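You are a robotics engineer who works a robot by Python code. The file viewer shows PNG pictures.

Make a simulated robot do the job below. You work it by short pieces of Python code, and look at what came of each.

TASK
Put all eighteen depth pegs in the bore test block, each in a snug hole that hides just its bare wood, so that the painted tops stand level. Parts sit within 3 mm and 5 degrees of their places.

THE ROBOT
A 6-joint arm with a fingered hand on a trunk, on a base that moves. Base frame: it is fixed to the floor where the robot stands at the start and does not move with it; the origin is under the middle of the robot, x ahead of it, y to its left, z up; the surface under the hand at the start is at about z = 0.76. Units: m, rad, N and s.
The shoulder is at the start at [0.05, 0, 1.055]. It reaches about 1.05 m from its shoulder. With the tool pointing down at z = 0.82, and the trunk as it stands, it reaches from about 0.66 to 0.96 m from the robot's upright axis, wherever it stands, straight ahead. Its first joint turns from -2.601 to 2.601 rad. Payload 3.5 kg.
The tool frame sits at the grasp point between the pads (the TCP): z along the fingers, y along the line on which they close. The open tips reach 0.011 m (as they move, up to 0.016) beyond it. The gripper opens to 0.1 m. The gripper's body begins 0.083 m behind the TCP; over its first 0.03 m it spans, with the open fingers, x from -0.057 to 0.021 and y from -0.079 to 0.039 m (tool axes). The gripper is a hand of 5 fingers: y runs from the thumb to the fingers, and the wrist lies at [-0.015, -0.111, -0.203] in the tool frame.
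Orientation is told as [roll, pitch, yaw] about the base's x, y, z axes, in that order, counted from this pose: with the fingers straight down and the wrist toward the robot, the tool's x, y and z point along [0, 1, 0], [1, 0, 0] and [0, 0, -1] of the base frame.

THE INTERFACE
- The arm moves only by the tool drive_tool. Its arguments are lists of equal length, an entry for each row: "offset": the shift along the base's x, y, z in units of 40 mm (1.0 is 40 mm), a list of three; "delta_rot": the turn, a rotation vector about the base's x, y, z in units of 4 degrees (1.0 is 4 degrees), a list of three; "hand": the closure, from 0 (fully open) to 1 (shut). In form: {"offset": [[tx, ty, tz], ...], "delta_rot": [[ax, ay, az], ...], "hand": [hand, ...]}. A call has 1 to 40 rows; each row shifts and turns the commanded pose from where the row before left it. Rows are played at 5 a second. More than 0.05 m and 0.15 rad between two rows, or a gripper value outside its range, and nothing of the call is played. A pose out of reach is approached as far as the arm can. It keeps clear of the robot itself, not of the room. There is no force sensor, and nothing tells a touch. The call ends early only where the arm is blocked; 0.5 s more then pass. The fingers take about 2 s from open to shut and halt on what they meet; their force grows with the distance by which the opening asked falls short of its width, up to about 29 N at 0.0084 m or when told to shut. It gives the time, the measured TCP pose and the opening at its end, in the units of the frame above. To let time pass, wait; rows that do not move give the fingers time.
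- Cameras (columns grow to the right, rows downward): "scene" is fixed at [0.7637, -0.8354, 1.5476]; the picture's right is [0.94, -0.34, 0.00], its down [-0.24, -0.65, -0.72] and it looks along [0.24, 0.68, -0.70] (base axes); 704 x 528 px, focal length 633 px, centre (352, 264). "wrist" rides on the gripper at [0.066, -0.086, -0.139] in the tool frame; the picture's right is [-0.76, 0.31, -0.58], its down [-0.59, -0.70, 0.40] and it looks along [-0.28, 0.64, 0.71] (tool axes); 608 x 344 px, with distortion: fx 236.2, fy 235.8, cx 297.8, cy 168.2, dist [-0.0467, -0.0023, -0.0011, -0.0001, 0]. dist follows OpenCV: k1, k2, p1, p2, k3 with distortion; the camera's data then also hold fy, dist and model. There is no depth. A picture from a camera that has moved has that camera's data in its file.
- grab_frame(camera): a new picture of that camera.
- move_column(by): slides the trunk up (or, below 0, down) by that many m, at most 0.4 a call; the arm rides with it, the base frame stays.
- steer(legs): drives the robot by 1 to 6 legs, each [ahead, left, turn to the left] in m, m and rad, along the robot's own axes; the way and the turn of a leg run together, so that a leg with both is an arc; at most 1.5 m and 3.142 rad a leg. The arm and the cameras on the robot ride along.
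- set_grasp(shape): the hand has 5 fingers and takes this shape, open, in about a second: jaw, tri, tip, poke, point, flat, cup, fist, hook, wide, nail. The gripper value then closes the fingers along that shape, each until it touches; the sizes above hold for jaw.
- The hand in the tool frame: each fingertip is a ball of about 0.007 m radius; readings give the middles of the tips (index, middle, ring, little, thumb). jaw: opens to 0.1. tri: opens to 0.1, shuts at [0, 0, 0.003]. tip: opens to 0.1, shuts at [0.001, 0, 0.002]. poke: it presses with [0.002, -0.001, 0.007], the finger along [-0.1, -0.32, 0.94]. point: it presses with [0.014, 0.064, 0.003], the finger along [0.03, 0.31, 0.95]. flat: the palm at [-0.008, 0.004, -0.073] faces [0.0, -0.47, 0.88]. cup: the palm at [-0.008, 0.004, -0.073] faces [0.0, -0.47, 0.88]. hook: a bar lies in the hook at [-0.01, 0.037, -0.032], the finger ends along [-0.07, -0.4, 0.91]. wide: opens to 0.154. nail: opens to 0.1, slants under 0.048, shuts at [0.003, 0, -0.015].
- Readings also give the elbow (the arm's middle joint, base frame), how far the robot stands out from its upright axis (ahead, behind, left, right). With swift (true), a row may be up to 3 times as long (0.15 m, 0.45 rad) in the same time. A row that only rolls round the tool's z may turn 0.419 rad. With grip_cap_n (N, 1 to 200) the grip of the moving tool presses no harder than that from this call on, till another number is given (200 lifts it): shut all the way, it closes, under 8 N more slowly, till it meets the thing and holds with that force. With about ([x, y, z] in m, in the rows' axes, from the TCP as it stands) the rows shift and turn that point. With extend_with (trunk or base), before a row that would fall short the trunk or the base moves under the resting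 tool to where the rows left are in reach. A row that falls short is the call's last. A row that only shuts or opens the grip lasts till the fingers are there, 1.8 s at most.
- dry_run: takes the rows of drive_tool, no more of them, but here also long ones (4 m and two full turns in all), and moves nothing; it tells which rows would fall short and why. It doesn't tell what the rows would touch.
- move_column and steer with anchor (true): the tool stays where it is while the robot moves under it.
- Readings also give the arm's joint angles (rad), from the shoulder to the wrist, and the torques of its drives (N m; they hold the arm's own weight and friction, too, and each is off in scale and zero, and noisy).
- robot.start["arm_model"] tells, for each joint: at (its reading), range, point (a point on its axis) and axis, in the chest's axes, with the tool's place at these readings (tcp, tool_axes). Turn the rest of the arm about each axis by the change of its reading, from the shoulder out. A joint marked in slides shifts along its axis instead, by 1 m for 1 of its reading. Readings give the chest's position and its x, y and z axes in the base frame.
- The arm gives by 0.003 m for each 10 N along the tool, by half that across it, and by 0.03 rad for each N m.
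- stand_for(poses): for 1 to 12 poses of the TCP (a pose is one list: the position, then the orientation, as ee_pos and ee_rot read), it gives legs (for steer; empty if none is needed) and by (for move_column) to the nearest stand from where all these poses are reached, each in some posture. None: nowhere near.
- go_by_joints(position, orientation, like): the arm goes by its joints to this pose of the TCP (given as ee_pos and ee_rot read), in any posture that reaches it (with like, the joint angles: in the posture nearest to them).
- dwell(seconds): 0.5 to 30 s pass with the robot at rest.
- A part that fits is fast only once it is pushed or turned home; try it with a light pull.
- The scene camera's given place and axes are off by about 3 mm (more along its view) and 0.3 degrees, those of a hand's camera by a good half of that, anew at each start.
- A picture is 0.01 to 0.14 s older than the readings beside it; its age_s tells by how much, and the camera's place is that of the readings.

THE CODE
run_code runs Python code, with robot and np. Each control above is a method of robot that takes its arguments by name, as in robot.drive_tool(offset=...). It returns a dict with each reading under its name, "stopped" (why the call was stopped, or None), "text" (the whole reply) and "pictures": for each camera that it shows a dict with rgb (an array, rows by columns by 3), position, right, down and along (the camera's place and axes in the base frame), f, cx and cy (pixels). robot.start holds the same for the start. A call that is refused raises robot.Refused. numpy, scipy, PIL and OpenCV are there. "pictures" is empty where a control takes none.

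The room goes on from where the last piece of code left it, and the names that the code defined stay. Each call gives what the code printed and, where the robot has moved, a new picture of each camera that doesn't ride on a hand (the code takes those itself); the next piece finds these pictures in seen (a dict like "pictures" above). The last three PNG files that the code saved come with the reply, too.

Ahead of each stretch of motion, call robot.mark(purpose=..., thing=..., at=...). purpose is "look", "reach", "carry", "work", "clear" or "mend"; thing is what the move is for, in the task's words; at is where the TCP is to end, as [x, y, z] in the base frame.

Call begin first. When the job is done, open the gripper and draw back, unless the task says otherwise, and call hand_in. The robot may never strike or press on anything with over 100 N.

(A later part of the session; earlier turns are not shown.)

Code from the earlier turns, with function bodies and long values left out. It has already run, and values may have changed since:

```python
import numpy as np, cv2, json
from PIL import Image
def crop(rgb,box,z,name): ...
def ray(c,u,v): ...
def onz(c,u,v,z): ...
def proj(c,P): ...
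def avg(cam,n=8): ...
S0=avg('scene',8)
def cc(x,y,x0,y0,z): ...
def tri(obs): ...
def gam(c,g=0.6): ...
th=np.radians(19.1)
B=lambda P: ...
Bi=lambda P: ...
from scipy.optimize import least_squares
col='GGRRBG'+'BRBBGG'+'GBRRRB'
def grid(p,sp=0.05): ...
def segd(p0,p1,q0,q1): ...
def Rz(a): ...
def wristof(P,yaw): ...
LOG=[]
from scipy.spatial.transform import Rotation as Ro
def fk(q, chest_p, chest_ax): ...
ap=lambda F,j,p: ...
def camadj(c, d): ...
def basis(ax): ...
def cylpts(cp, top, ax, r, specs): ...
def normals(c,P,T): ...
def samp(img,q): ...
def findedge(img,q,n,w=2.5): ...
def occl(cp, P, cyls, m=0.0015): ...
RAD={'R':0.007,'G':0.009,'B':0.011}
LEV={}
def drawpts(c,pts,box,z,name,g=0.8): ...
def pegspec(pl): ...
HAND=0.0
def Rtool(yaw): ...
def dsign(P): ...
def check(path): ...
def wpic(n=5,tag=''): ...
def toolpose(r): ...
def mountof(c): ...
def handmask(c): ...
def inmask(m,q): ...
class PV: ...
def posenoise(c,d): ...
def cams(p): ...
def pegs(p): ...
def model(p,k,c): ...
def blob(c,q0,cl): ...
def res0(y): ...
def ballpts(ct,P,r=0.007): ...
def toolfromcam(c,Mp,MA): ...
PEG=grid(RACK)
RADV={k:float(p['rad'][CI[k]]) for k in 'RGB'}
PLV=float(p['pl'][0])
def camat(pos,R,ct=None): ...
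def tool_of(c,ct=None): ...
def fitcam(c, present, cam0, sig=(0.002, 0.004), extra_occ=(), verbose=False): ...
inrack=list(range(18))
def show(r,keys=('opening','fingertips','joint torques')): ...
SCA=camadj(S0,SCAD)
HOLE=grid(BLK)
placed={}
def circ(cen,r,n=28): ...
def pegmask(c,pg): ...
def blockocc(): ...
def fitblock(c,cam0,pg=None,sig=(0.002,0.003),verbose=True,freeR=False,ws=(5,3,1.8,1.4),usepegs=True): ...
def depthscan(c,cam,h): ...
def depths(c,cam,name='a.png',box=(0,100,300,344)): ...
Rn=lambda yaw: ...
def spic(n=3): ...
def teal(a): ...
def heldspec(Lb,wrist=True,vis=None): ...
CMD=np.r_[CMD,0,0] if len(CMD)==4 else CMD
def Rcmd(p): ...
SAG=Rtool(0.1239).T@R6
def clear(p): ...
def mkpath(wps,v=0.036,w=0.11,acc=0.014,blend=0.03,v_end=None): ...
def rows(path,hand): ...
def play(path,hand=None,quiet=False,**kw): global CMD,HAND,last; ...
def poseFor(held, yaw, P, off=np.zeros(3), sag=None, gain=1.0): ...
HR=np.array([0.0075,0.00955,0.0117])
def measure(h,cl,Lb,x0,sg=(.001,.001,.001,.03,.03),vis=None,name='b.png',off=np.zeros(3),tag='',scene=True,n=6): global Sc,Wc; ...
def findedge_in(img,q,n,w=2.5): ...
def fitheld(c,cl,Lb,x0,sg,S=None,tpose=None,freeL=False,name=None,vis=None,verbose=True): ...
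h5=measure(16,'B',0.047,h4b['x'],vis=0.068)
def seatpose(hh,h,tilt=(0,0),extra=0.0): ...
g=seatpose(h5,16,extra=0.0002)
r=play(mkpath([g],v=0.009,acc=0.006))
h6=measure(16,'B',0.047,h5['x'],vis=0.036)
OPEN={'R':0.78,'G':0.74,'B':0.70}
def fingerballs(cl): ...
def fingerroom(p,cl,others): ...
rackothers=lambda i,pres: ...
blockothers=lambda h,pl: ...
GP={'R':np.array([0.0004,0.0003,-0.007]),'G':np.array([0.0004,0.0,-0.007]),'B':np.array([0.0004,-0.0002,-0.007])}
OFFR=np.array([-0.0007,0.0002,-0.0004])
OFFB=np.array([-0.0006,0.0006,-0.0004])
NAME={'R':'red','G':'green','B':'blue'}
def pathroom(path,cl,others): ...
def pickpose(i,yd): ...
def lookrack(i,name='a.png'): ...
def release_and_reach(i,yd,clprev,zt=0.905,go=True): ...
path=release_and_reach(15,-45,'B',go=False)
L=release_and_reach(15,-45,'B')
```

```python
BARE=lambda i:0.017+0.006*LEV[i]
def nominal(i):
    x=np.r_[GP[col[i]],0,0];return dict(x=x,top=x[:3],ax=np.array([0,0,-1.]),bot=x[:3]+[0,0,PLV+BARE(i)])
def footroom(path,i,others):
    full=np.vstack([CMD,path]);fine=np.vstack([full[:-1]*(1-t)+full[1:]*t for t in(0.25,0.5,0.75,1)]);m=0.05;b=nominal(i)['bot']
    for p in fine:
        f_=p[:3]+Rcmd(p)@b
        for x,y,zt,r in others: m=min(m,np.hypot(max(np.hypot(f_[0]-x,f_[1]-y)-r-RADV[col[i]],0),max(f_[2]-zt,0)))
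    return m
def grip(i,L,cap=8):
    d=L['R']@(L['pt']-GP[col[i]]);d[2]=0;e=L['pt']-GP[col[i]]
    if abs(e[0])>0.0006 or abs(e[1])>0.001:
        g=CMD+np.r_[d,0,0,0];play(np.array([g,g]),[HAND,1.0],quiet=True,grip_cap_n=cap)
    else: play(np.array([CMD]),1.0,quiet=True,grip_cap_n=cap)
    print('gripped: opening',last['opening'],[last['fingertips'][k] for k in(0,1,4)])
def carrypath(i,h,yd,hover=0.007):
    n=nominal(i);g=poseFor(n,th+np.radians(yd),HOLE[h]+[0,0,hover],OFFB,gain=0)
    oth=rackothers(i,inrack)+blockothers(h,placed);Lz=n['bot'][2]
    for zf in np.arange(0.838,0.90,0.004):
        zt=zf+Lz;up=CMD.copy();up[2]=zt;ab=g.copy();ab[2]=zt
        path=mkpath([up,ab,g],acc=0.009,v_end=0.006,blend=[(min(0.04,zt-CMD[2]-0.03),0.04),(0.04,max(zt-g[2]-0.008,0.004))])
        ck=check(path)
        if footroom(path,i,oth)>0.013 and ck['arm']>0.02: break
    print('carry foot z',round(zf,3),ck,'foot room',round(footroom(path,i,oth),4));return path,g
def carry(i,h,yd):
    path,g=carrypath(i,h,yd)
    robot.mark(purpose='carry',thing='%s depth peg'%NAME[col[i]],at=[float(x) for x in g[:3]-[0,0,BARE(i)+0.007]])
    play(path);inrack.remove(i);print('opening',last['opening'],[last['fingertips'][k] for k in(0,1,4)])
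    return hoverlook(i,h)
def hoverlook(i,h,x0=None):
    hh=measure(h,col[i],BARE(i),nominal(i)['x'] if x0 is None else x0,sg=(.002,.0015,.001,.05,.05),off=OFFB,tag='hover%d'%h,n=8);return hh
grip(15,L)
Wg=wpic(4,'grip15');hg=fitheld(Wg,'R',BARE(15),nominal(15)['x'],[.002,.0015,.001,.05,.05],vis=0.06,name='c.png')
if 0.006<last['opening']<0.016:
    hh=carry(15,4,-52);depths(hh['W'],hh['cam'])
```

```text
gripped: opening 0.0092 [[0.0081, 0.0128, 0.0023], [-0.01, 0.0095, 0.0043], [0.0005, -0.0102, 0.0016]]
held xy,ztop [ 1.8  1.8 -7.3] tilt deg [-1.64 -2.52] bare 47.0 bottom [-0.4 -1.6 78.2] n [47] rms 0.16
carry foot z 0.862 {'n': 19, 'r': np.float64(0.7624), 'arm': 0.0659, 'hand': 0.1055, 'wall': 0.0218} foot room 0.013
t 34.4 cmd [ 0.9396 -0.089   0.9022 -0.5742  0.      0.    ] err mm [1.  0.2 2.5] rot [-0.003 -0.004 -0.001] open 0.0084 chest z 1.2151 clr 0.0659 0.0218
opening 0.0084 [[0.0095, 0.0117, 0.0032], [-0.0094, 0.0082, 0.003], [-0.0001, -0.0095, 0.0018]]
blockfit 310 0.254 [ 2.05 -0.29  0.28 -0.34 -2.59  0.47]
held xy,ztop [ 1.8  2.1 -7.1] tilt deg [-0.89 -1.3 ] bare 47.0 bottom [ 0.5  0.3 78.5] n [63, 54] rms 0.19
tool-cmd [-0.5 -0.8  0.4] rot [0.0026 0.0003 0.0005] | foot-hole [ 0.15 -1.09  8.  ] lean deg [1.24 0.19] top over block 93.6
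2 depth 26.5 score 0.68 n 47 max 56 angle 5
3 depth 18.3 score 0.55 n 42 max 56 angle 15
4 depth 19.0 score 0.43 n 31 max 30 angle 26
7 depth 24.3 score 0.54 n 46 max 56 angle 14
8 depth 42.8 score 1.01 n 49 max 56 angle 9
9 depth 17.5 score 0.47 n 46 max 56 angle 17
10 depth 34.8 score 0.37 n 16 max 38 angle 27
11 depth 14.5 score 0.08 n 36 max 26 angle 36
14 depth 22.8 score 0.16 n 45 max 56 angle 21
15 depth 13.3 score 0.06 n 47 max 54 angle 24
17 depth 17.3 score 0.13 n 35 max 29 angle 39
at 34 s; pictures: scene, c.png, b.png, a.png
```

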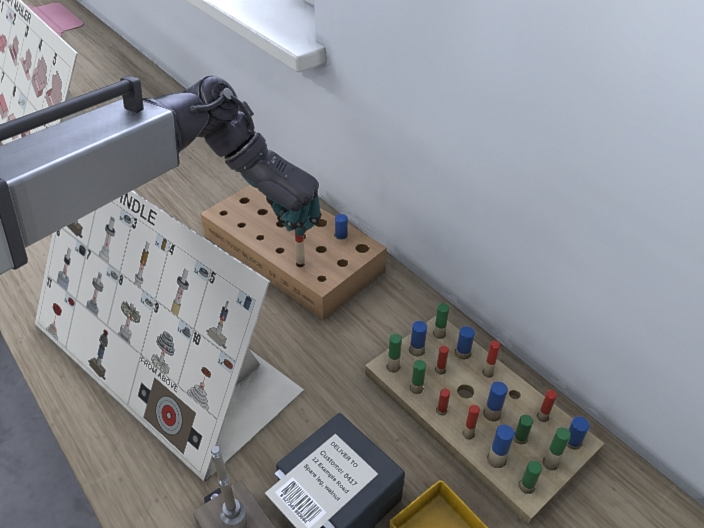

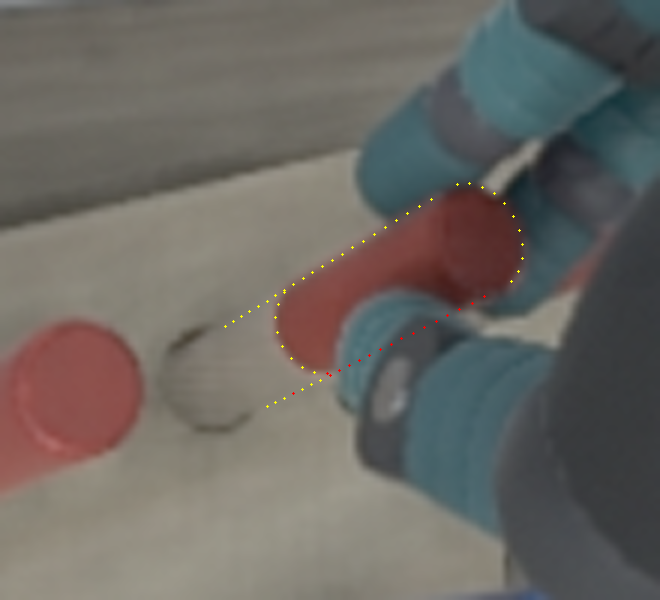

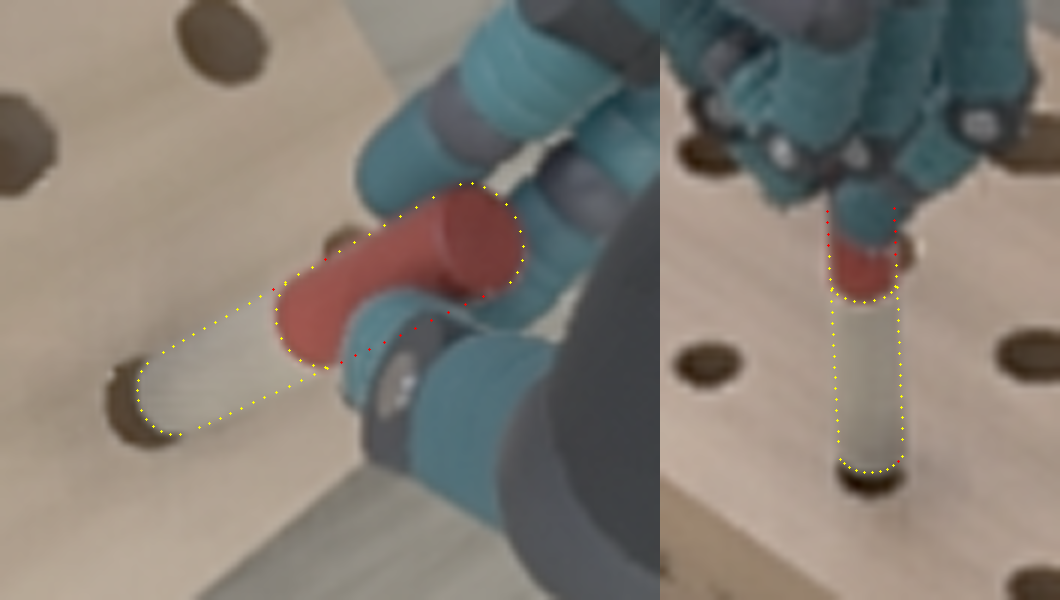

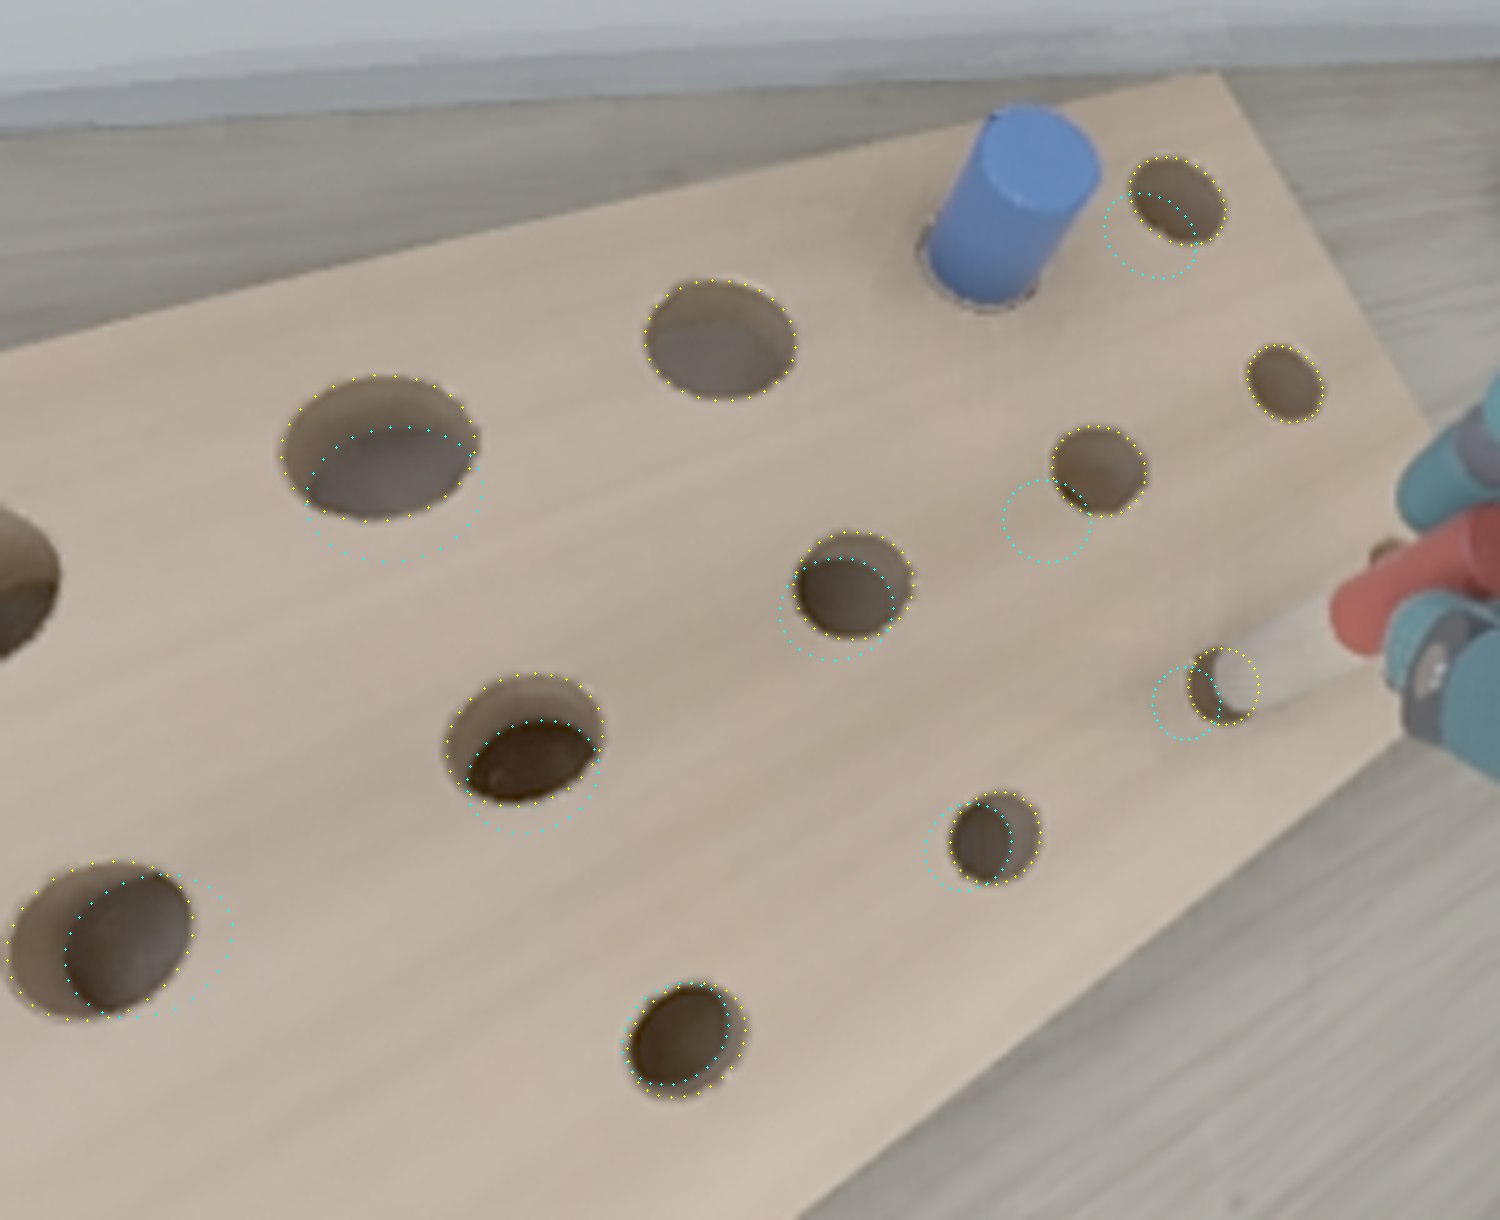

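```python
def enter(i,h,hh,depth=0.006):
    e=hh['err'];g=CMD+np.r_[-e[0],-e[1],0,0,0,0];D=e[2]+depth
    path=np.array([g+[0,0,-z*D,0,0,0] for z in(0.1,0.33,0.62,0.87,1.0)])
    play(path,quiet=True)
    h2=measure(h,col[i],BARE(i),hh['x'],vis=PLV+BARE(i)-depth-0.006,off=hh['off'],name='c.png',tag='in%d'%h)
    h2['ok']=h2['err'][2]<-0.0035 and np.hypot(*h2['err'][:2])<0.0022 and abs(h2['x'][2]-hh['x'][2])<0.0022
    print('entered' if h2['ok'] else 'NOT ENTERED');return h2
def seat(i,h,hh):
    g=seatpose(hh,h,extra=0.0003);play(mkpath([g],v=0.011,acc=0.007))
    h3=measure(h,col[i],BARE(i),hh['x'],vis=0.036,off=hh['off'],name='a.png',tag='seat%d'%h);placed[h]=i;return h3
h2_=enter(15,4,hh)
if h2_['ok']: h3_=seat(15,4,h2_);depths(h3_['W'],h3_['cam'],name='b.png')
```

```text
blockfit 296 0.244 [ 0.13  0.39  0.86 -0.74 -2.91  0.39]
held xy,ztop [ 1.8  2.1 -7.3] tilt deg [-0.92 -1.39] bare 47.0 bottom [ 0.6  0.2 78.3] n [51, 41] rms 0.18
tool-cmd [-0.6 -1.  -0.6] rot [0.0029 0.0007 0.0005] | foot-hole [-0.23 -0.11 -6.9 ] lean deg [1.35 0.15] top over block 78.7
entered
t 37.2 cmd [ 0.938  -0.088   0.8484 -0.5742  0.      0.    ] err mm [0.4 0.  1. ] rot [-0.003 -0.004 -0.001] open 0.0067 chest z 1.2152 clr 0.0214 0.1291
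blockfit 281 0.267 [ 0.62 -0.34 -0.55 -1.16 -3.55 -0.28]
held xy,ztop [ 1.2  2.4 -7. ] tilt deg [ 0.31 -1.37] bare 47.0 bottom [ 1.6  0.6 78.6] n [40, 16] rms 0.21
tool-cmd [-0.7 -0.7 -0.1] rot [0.0033 0.0015 0.001 ] | foot-hole [ -1.05   0.89 -46.48] lean deg [ 0.71 -0.89] top over block 39.1
2 depth 24.3 score 0.62 n 49 max 56 angle 6
3 depth 17.5 score 0.41 n 40 max 42 angle 20
8 depth 42.0 score 0.66 n 46 max 56 angle 12
9 depth 17.8 score 0.24 n 44 max 50 angle 22
10 depth 13.8 score 0.10 n 38 max 28 angle 34
11 depth 11.8 score 0.07 n 34 max 19 angle 44
14 depth 10.8 score 0.09 n 47 max 50 angle 27
15 depth 14.3 score 0.07 n 44 max 40 angle 31
17 depth 16.0 score 0.06 n 28 max 22 angle 47
at 37 s; pictures: scene, c.png, a.png, b.png
```

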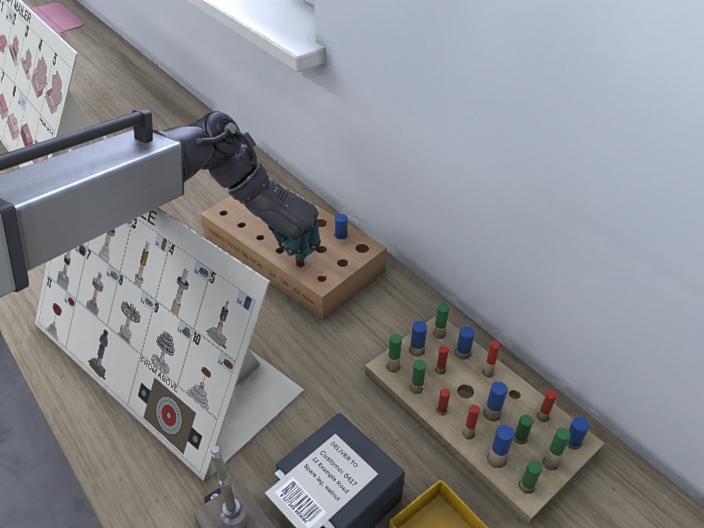

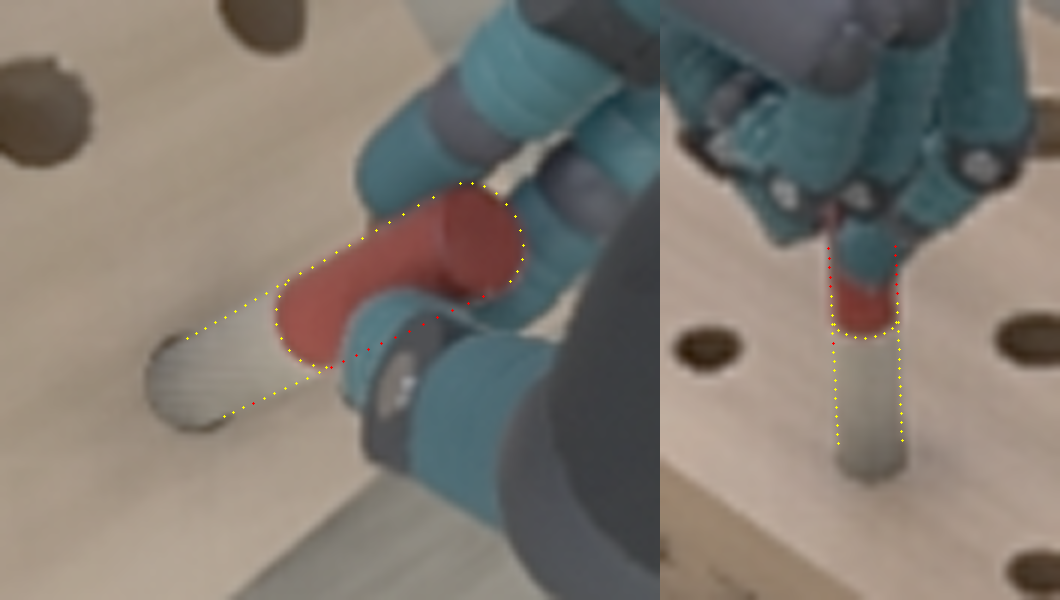

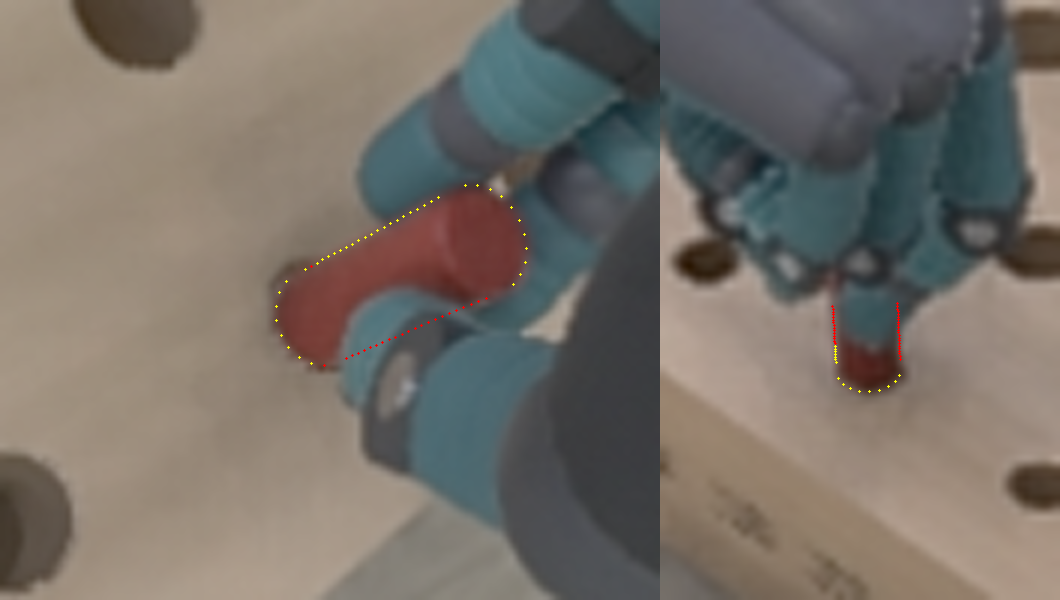

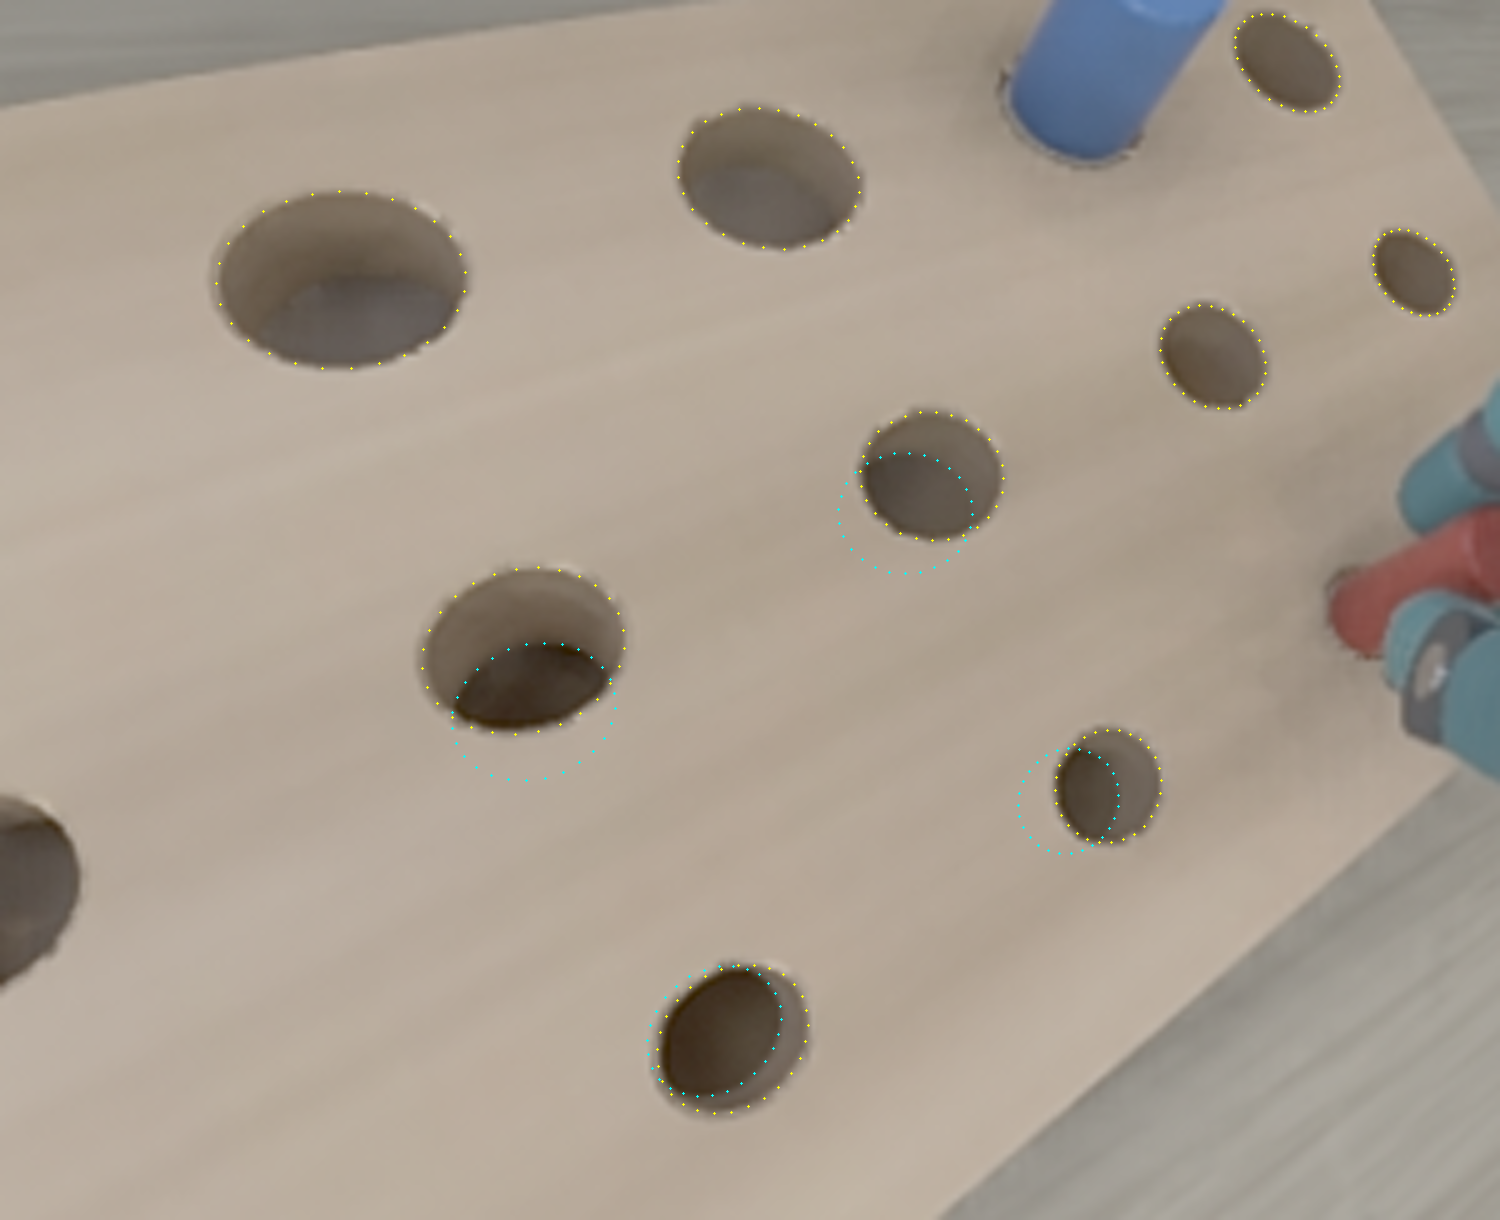

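```python
OFFR=np.array([0.0,-0.0001,-0.0005]);OFFB=np.array([-0.0006,0.0,-0.0002])
GP['R']=np.array([0.0005,0.001,-0.007]);GP['G']=np.array([0.0005,0.0004,-0.007])
L=release_and_reach(0,2,'R')
```

```text
{'n': 18, 'r': np.float64(0.7036), 'arm': 0.0214, 'hand': 0.0406, 'wall': 0.1218} finger room 0.0043
t 42.9 cmd [ 1.0186 -0.3136  0.842   0.3683  0.      0.    ] err mm [ 0.6 -0.3  0.2] rot [ 0.    -0.003 -0.001] open 0.0255 chest z 1.2151 clr 0.0214 0.1218
fit 134 0.249 [ 0.3 -0.6 -0.2 -2.1 -0.2  0.5]
tool-cmd [ 0.1 -0.1 -0.1] rot [-0.0007  0.0014 -0.0015] peg in tool [ 0.5  0.3 -6.6]
at 43 s; pictures: scene, a.png
```

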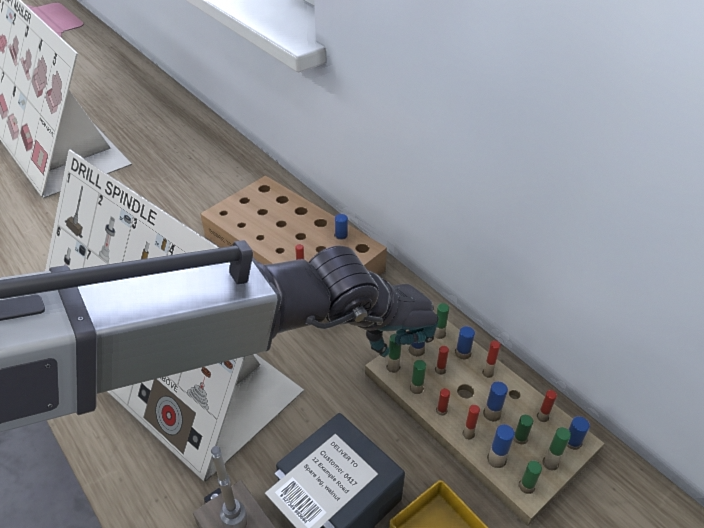

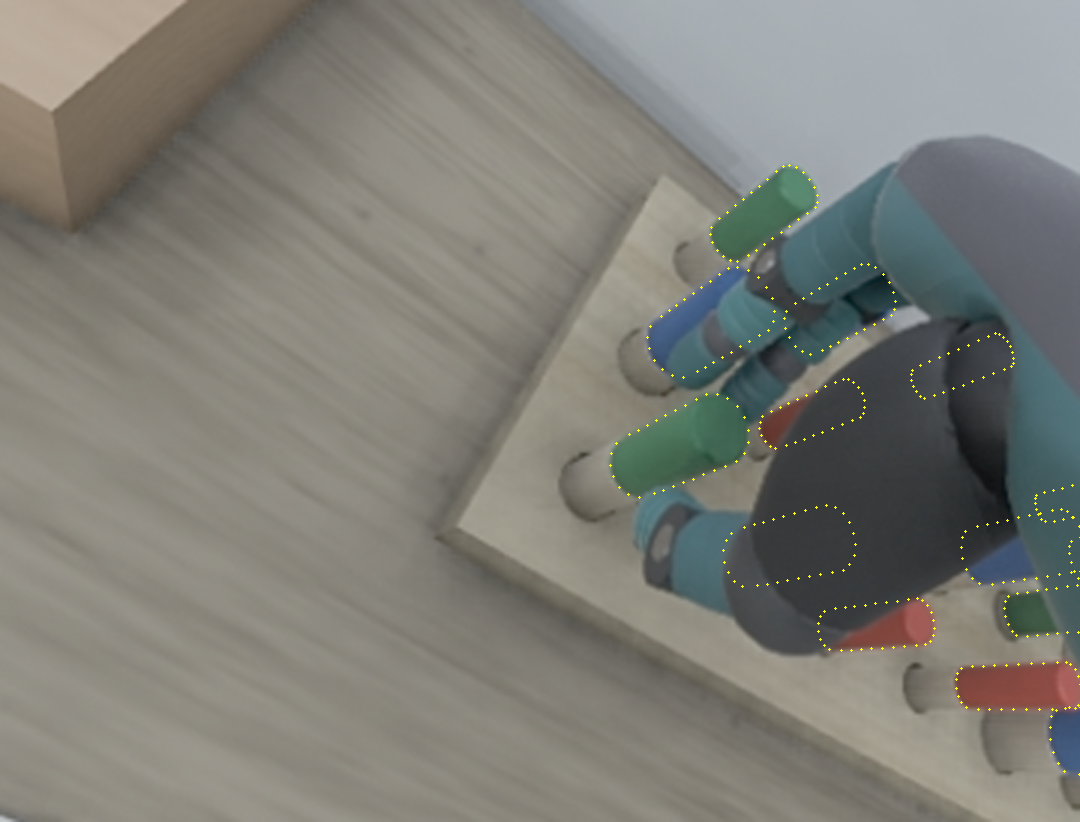

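```python
OPENING={'R':(0.005,0.014),'G':(0.010,0.018),'B':(0.014,0.023)}
def gripcarry(i,h,yd,L):
    assert np.abs(L['pt']-GP[col[i]]).max()<0.0035
    grip(i,L);lo,hi=OPENING[col[i]];assert lo<last['opening']<hi
    return carry(i,h,yd)
hh=gripcarry(0,8,-12,L);depths(hh['W'],hh['cam'])
```

```text
gripped: opening 0.0137 [[0.0086, 0.0119, 0.0029], [-0.0081, 0.0148, 0.0049], [-0.0002, -0.0163, 0.0036]]
carry foot z 0.87 {'n': 18, 'r': np.float64(0.7106), 'arm': 0.0375, 'hand': 0.04, 'wall': 0.0911} foot room 0.0155
t 48.1 cmd [ 0.9362  0.0225  0.896   0.1239 -0.      0.    ] err mm [ 1.   1.3 -1.5] rot [-0.001 -0.002  0.003] open 0.0 chest z 1.2151 clr 0.0375 0.0911
opening 0.0 [[0.0075, 0.005, 0.0018], [-0.0073, 0.0014, 0.0041], [0.0003, -0.0032, 0.0032]]
blockfit 274 0.229 [-1.03  0.47  1.38  1.79 -2.71 -2.37]
held xy,ztop [-0.5 -0.7 -6.9] tilt deg [ 2.16 -1.42] bare 41.0 bottom [ 2.2 -2.5 72.7] n [25, 16] rms 0.25
tool-cmd [-0.3  0.6 -2.1] rot [0.0008 0.001  0.0038] | foot-hole [-2.89  1.98  5.05] lean deg [ 1.28 -2.  ] top over block 84.6
0 depth 46.0 score 1.02 n 57 max 56 angle 2
1 depth 30.0 score 0.77 n 42 max 56 angle 12
2 depth 24.3 score 0.88 n 27 max 33 angle 24
3 depth 18.0 score 0.56 n 20 max 21 angle 34
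5 depth 6.0 score 0.00 n 0 max 0 angle 49
6 depth 47.8 score 0.87 n 35 max 56 angle 15
7 depth 23.5 score 0.43 n 42 max 56 angle 19
8 depth 11.3 score 0.13 n 43 max 38 angle 27
12 depth 35.0 score 0.49 n 30 max 49 angle 26
13 depth 41.5 score 0.82 n 15 max 45 angle 28
14 depth 23.3 score 0.34 n 32 max 36 angle 34
at 48 s; pictures: scene, b.png, a.png
```

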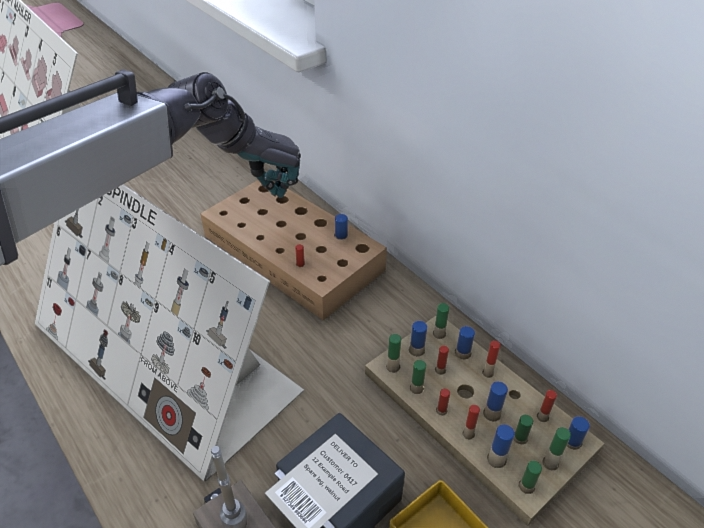

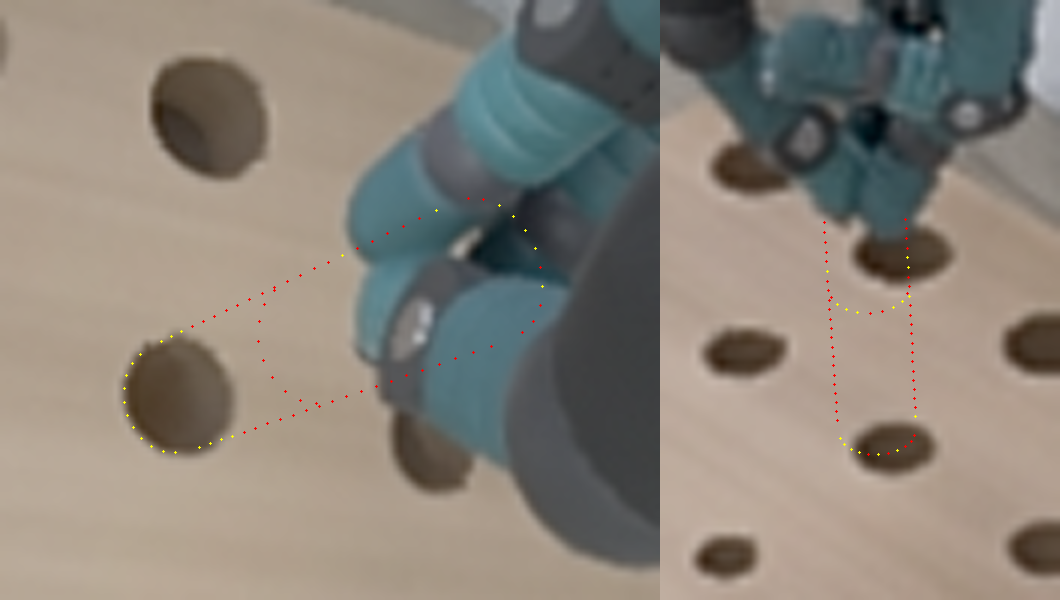

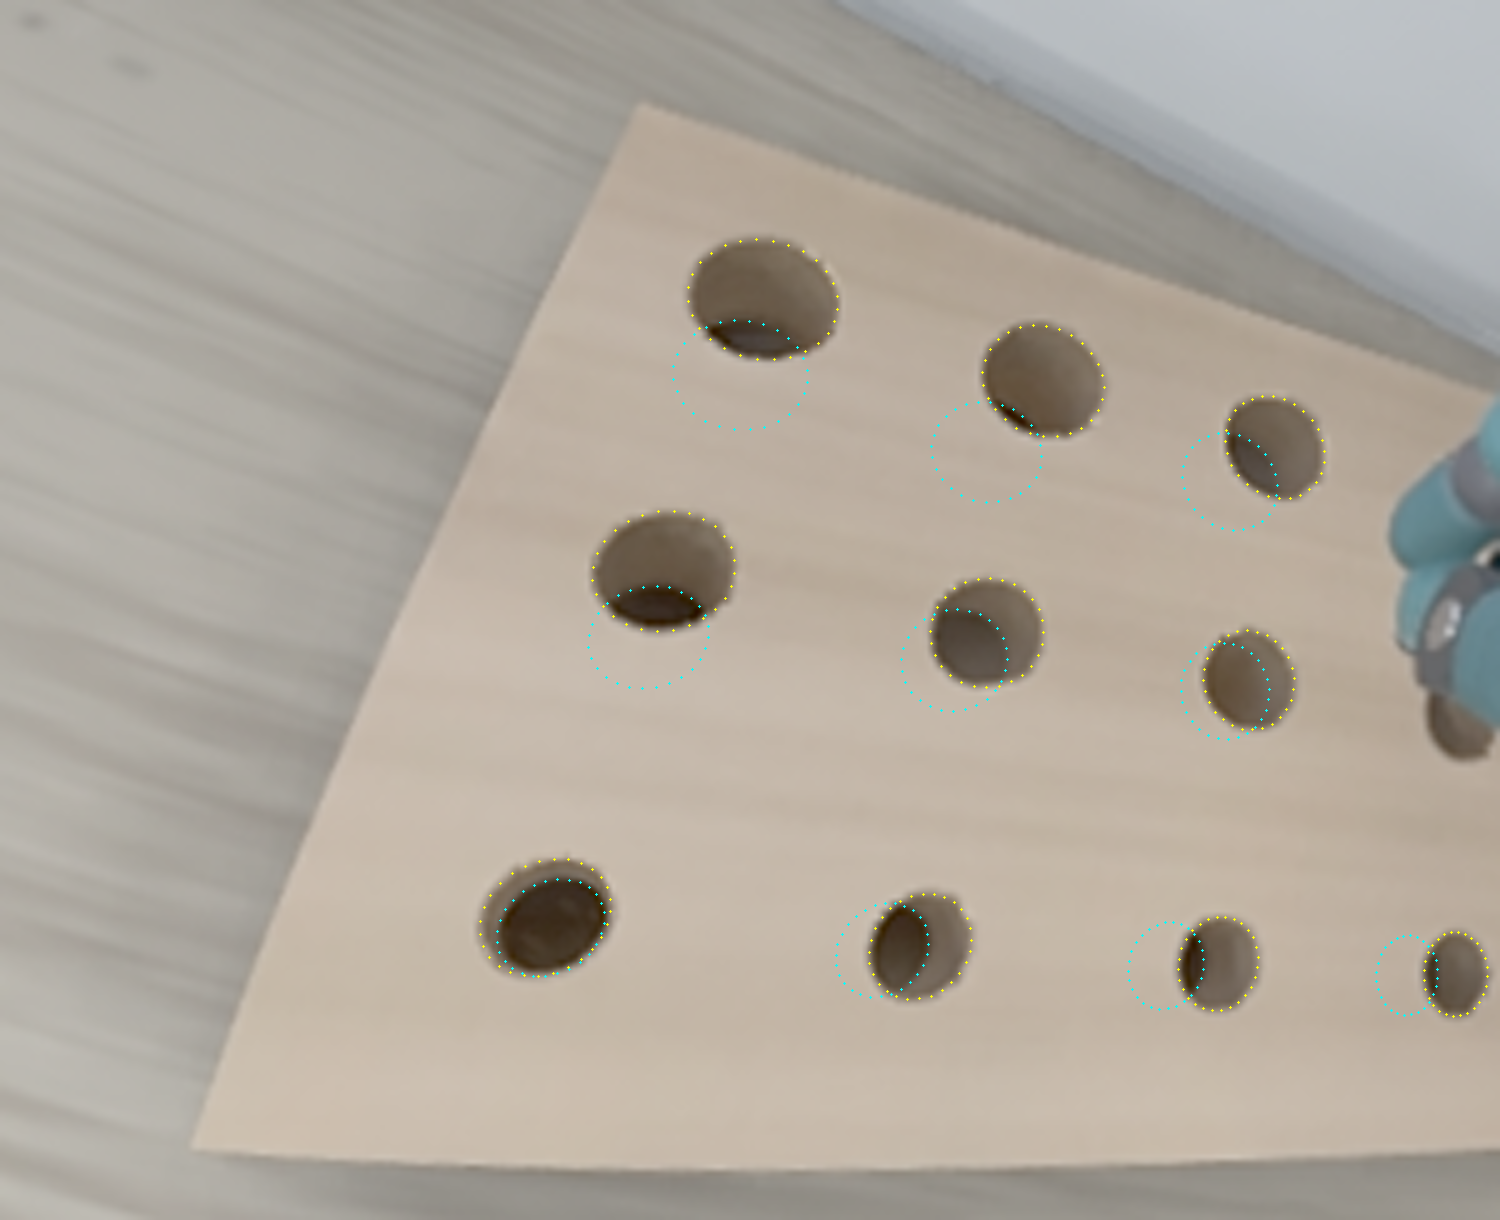

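```python
inrack.append(0);inrack.sort()
HLEV={0:4,1:2,2:1,3:0,4:5,5:3,6:5,7:1,8:4,9:0,10:3,11:2,12:3,13:4,14:1,15:0,16:5,17:2}
TARGET={i:[h for h in range(18) if 'RGB'[h//6]==col[i] and HLEV[h]==LEV[i]][0] for i in range(18)};print(TARGET)
def fitpeg(c,top0,cl,others=(),sg=(.002,.002,.002)):
    y=np.zeros(3);sg=np.array(sg)
    for w in(3,2,1.4):
        P,T=cylpts(c['position'],top0+y*sg,[0,0,1],RADV[cl],pegspec(PLV));P0=P-y*sg;q,n=normals(c,P,T);e,gq=findedge(c['rgbf'],q,n,w);ok=(gq>5)&~occl(c['position'],P,others)
        def res(y):
            r_=((proj(c,P0+y*sg)-e)*n).sum(1)[ok]/0.3;return np.r_[r_/(1+(r_/2)**2)**.25,y]
        y=least_squares(res,y).x
    return y*sg
def rackstate(S):
    out={}
    for i in inrack:
        oth=[(PEG[j,0],PEG[j,1],.778,PEG[j,2],RAD[col[j]]) for j in inrack if j!=i]
        out[i]=fitpeg(S,PEG[i],col[i],oth,(.002,.002,1e-6))[:2]-fitpeg(SCA,PEG[i],col[i],oth,(.002,.002,1e-6))[:2]
    return out
Sn=spic(6)
print({i:np.round(v*1000,1).tolist() for i,v in rackstate(Sn).items()})
a=np.hstack([gam(S0,.8)[295:425,355:485],gam(Sn,.8)[295:425,355:485]]);crop(a,(0,0,260,130),5,'a.png')
d=np.abs(Sn['rgbf']/Sn['rgbf'][440:500,600:700].mean()-S0['rgbf']/S0['rgbf'][440:500,600:700].mean()).mean(2)
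Image.fromarray(np.clip(d*900,0,255).astype(np.uint8)).resize((1408,1056)).save('b.png')
for l in LOG[-4:]: print(l['time'],l['opening'],l['fingertips'],l['joint torques'])
```

```text
{0: 8, 1: 11, 2: 3, 3: 5, 4: 13, 5: 7, 6: 17, 7: 2, 8: 16, 9: 12, 10: 9, 11: 6, 12: 10, 13: 14, 14: 0, 15: 4, 16: 1, 17: 15}
{0: [-1.0, 0.1], 1: [-0.1, -0.0], 2: [0.0, 0.1], 3: [0.0, 0.0], 4: [-0.0, 0.0], 5: [-0.0, 0.0], 6: [-0.0, 0.0], 7: [-0.0, -0.0], 9: [-0.0, 0.0], 10: [-0.0, -0.0], 11: [-0.0, 0.0], 12: [0.0, 0.1], 13: [0.0, 0.1], 14: [-0.0, 0.0], 16: [0.0, 0.0], 17: [-0.0, -0.0]}
38.9 0.0223 [[0.0081, 0.0176, 0.0035], [-0.0083, 0.018, 0.0022], [-0.0233, -0.0174, -0.0428], [-0.0334, -0.0162, -0.05], [0.0, -0.0193, 0.0038]] [-0.69, 13.15, -0.32, -6.43, -0.77, -0.01, 0.07]
42.9 0.0255 [[0.0086, 0.0198, 0.004], [-0.0083, 0.0198, 0.0022], [-0.0236, -0.0158, -0.0411], [-0.0333, -0.0162, -0.0487], [0.0003, -0.0213, 0.0032]] [-0.89, 11.93, -0.53, -7.46, 0.22, 0.68, 0.11]
44.0 0.0137 [[0.0086, 0.0119, 0.0029], [-0.0081, 0.0148, 0.0049], [-0.0236, -0.0158, -0.0411], [-0.0333, -0.0162, -0.0487], [-0.0002, -0.0163, 0.0036]] [-0.69, 11.68, -0.25, -7.36, 0.32, 0.64, 0.09]
48.1 0.0 [[0.0075, 0.005, 0.0018], [-0.0073, 0.0014, 0.0041], [-0.0229, -0.0191, -0.05], [-0.0311, -0.0191, -0.0595], [0.0003, -0.0032, 0.0032]] [-0.8, 13.89, 0.04, -4.8, -0.48, 0.34, 0.08]
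at 48 s; pictures: a.png, b.png
```

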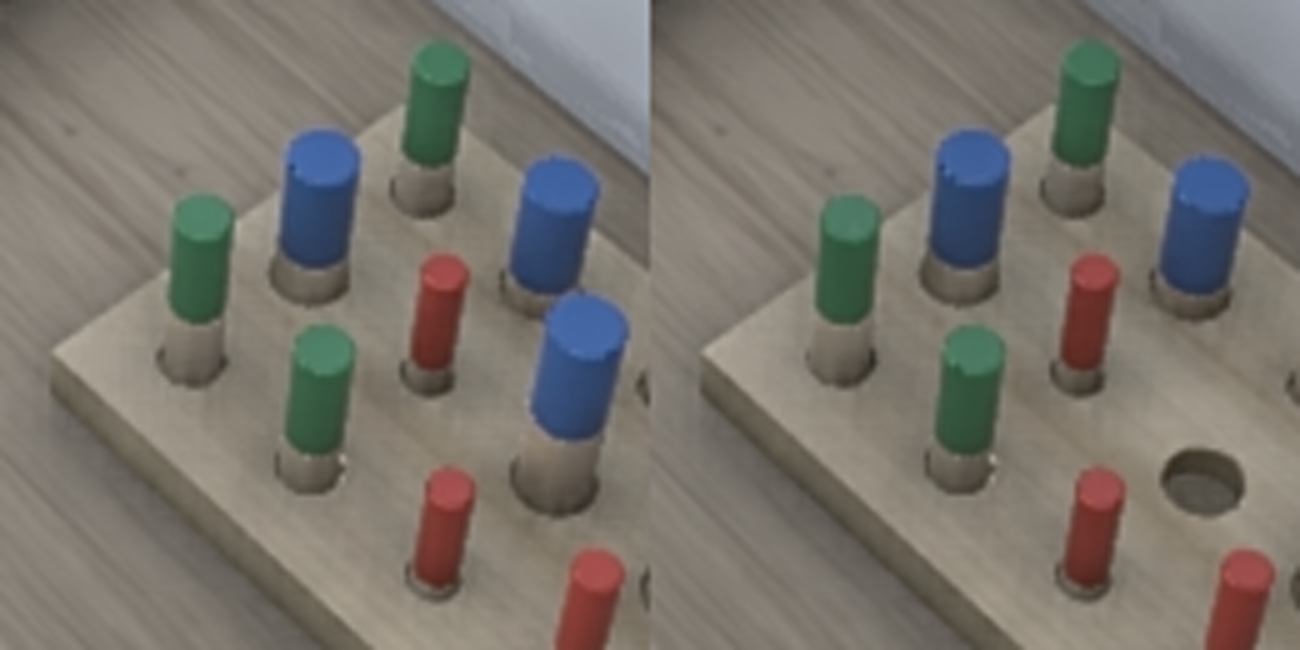

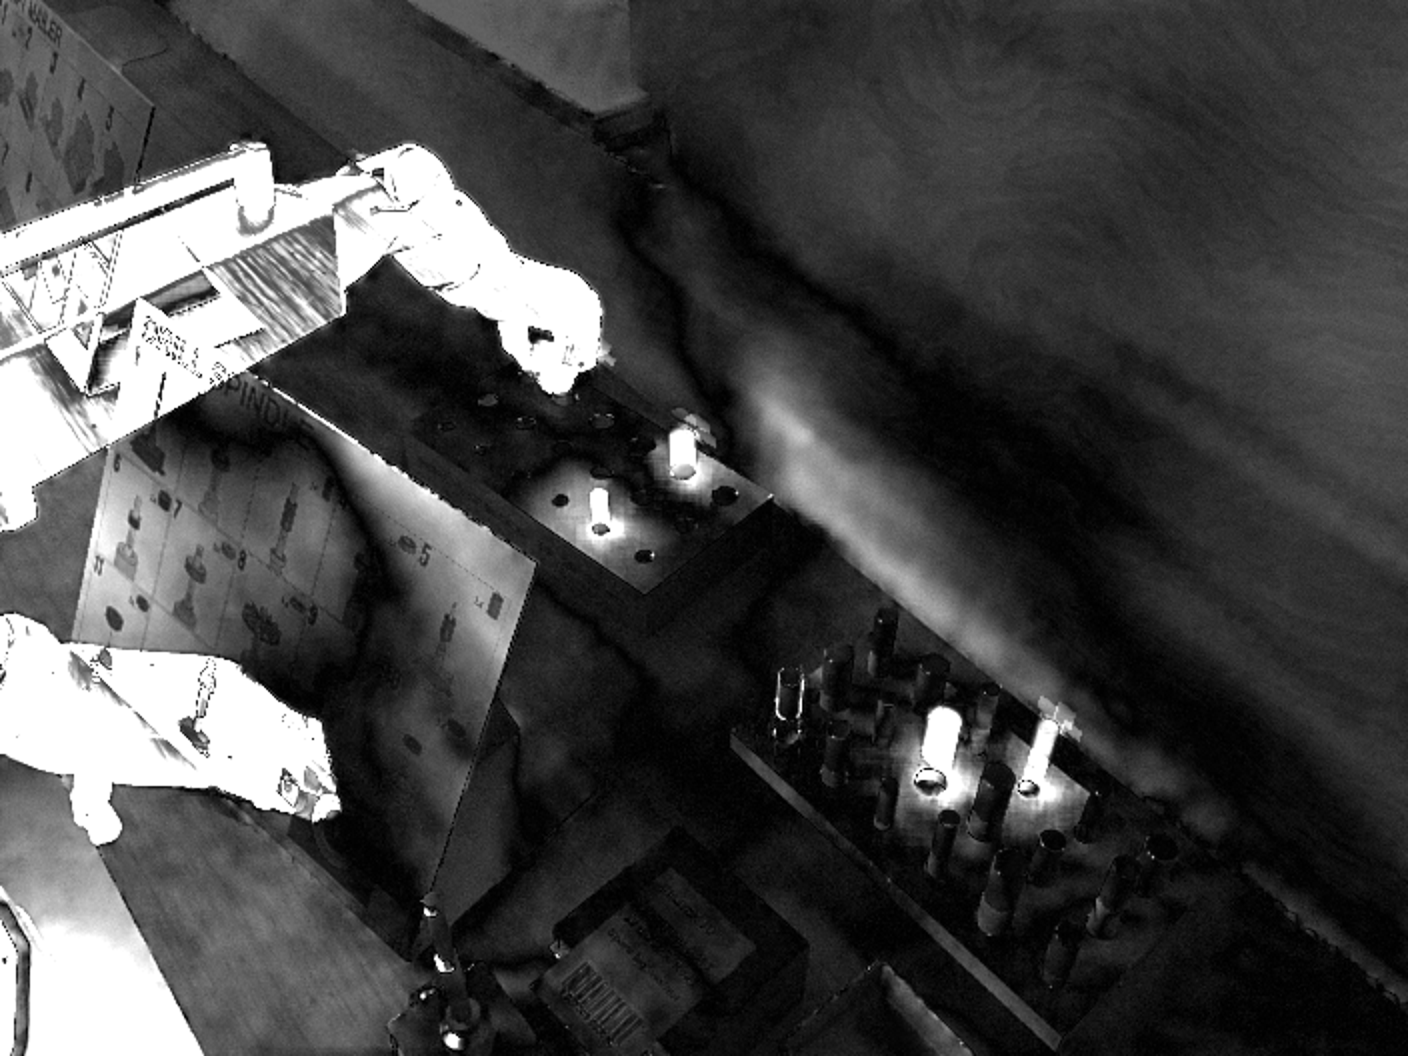

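```python
PEG[0,:2]+=[-0.001,0.0001]
g=pickpose(0,2);ab=g.copy();ab[2]=0.905
path=mkpath([ab,g],acc=0.012,v_end=0.006,blend=[(0.05,0.033)]);print(check(path),min(fingerroom(p,'G',rackothers(-1,inrack)+blockothers(-1,placed)) for p in path))
robot.mark(purpose='mend',thing='green depth peg that slipped from the grip',at=[float(x) for x in g[:3]])
play(path,OPEN['G']);L=lookrack(0)
def grip(i,L,cap=10):
    e=L['pt']-GP[col[i]];d=L['R']@e;d[2]=0
    if abs(e[0])>0.0007 or abs(e[1])>0.001:
        g=CMD+np.r_[d,0,0,0];play(np.array([g]*5),[HAND,1,1,1,1],quiet=True,grip_cap_n=cap)
    else: play(np.array([CMD]*4),1.0,quiet=True,grip_cap_n=cap)
    print('gripped: t',last['time'],'opening',last['opening'],last['fingertips'])
    W=wpic(4,'grip%d'%i);return fitheld(W,col[i],BARE(i),nominal(i)['x'],[.002,.0015,.001,.05,.05],vis=PLV+BARE(i)-0.02,name='c.png')
if np.abs(L['pt']-GP['G']).max()<0.003: hg=grip(0,L)
```

```text
{'n': 16, 'r': np.float64(0.7106), 'arm': 0.0372, 'hand': 0.0398, 'wall': 0.0911} 0.004291681643892646
t 51.6 cmd [ 1.0176 -0.3135  0.842   0.3683  0.      0.    ] err mm [1.5 1.7 0.6] rot [-0.001 -0.003 -0.001] open 0.0223 chest z 1.2151 clr 0.0372 0.0911
fit 129 0.252 [ 0.5 -1.7  1.  -2.6 -0.1 -0.9]
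tool-cmd [ 1.5  0.6 -0.4] rot [-0.002   0.0017 -0.0008] peg in tool [ 0.4 -1.3 -6.9]
gripped: t 53.5 opening 0.0075 [[0.0088, 0.0069, 0.0022], [-0.0088, 0.0123, 0.0046], [-0.0232, -0.0191, -0.0494], [-0.0307, -0.0182, -0.058], [0.0003, -0.0139, 0.0025]]
held xy,ztop [-3.  -1.9 -6.8] tilt deg [3.06 1.82] bare 41.0 bottom [ 0.9  0.4 72.6] n [47] rms 0.26
at 53 s; pictures: scene, a.png, c.png
```

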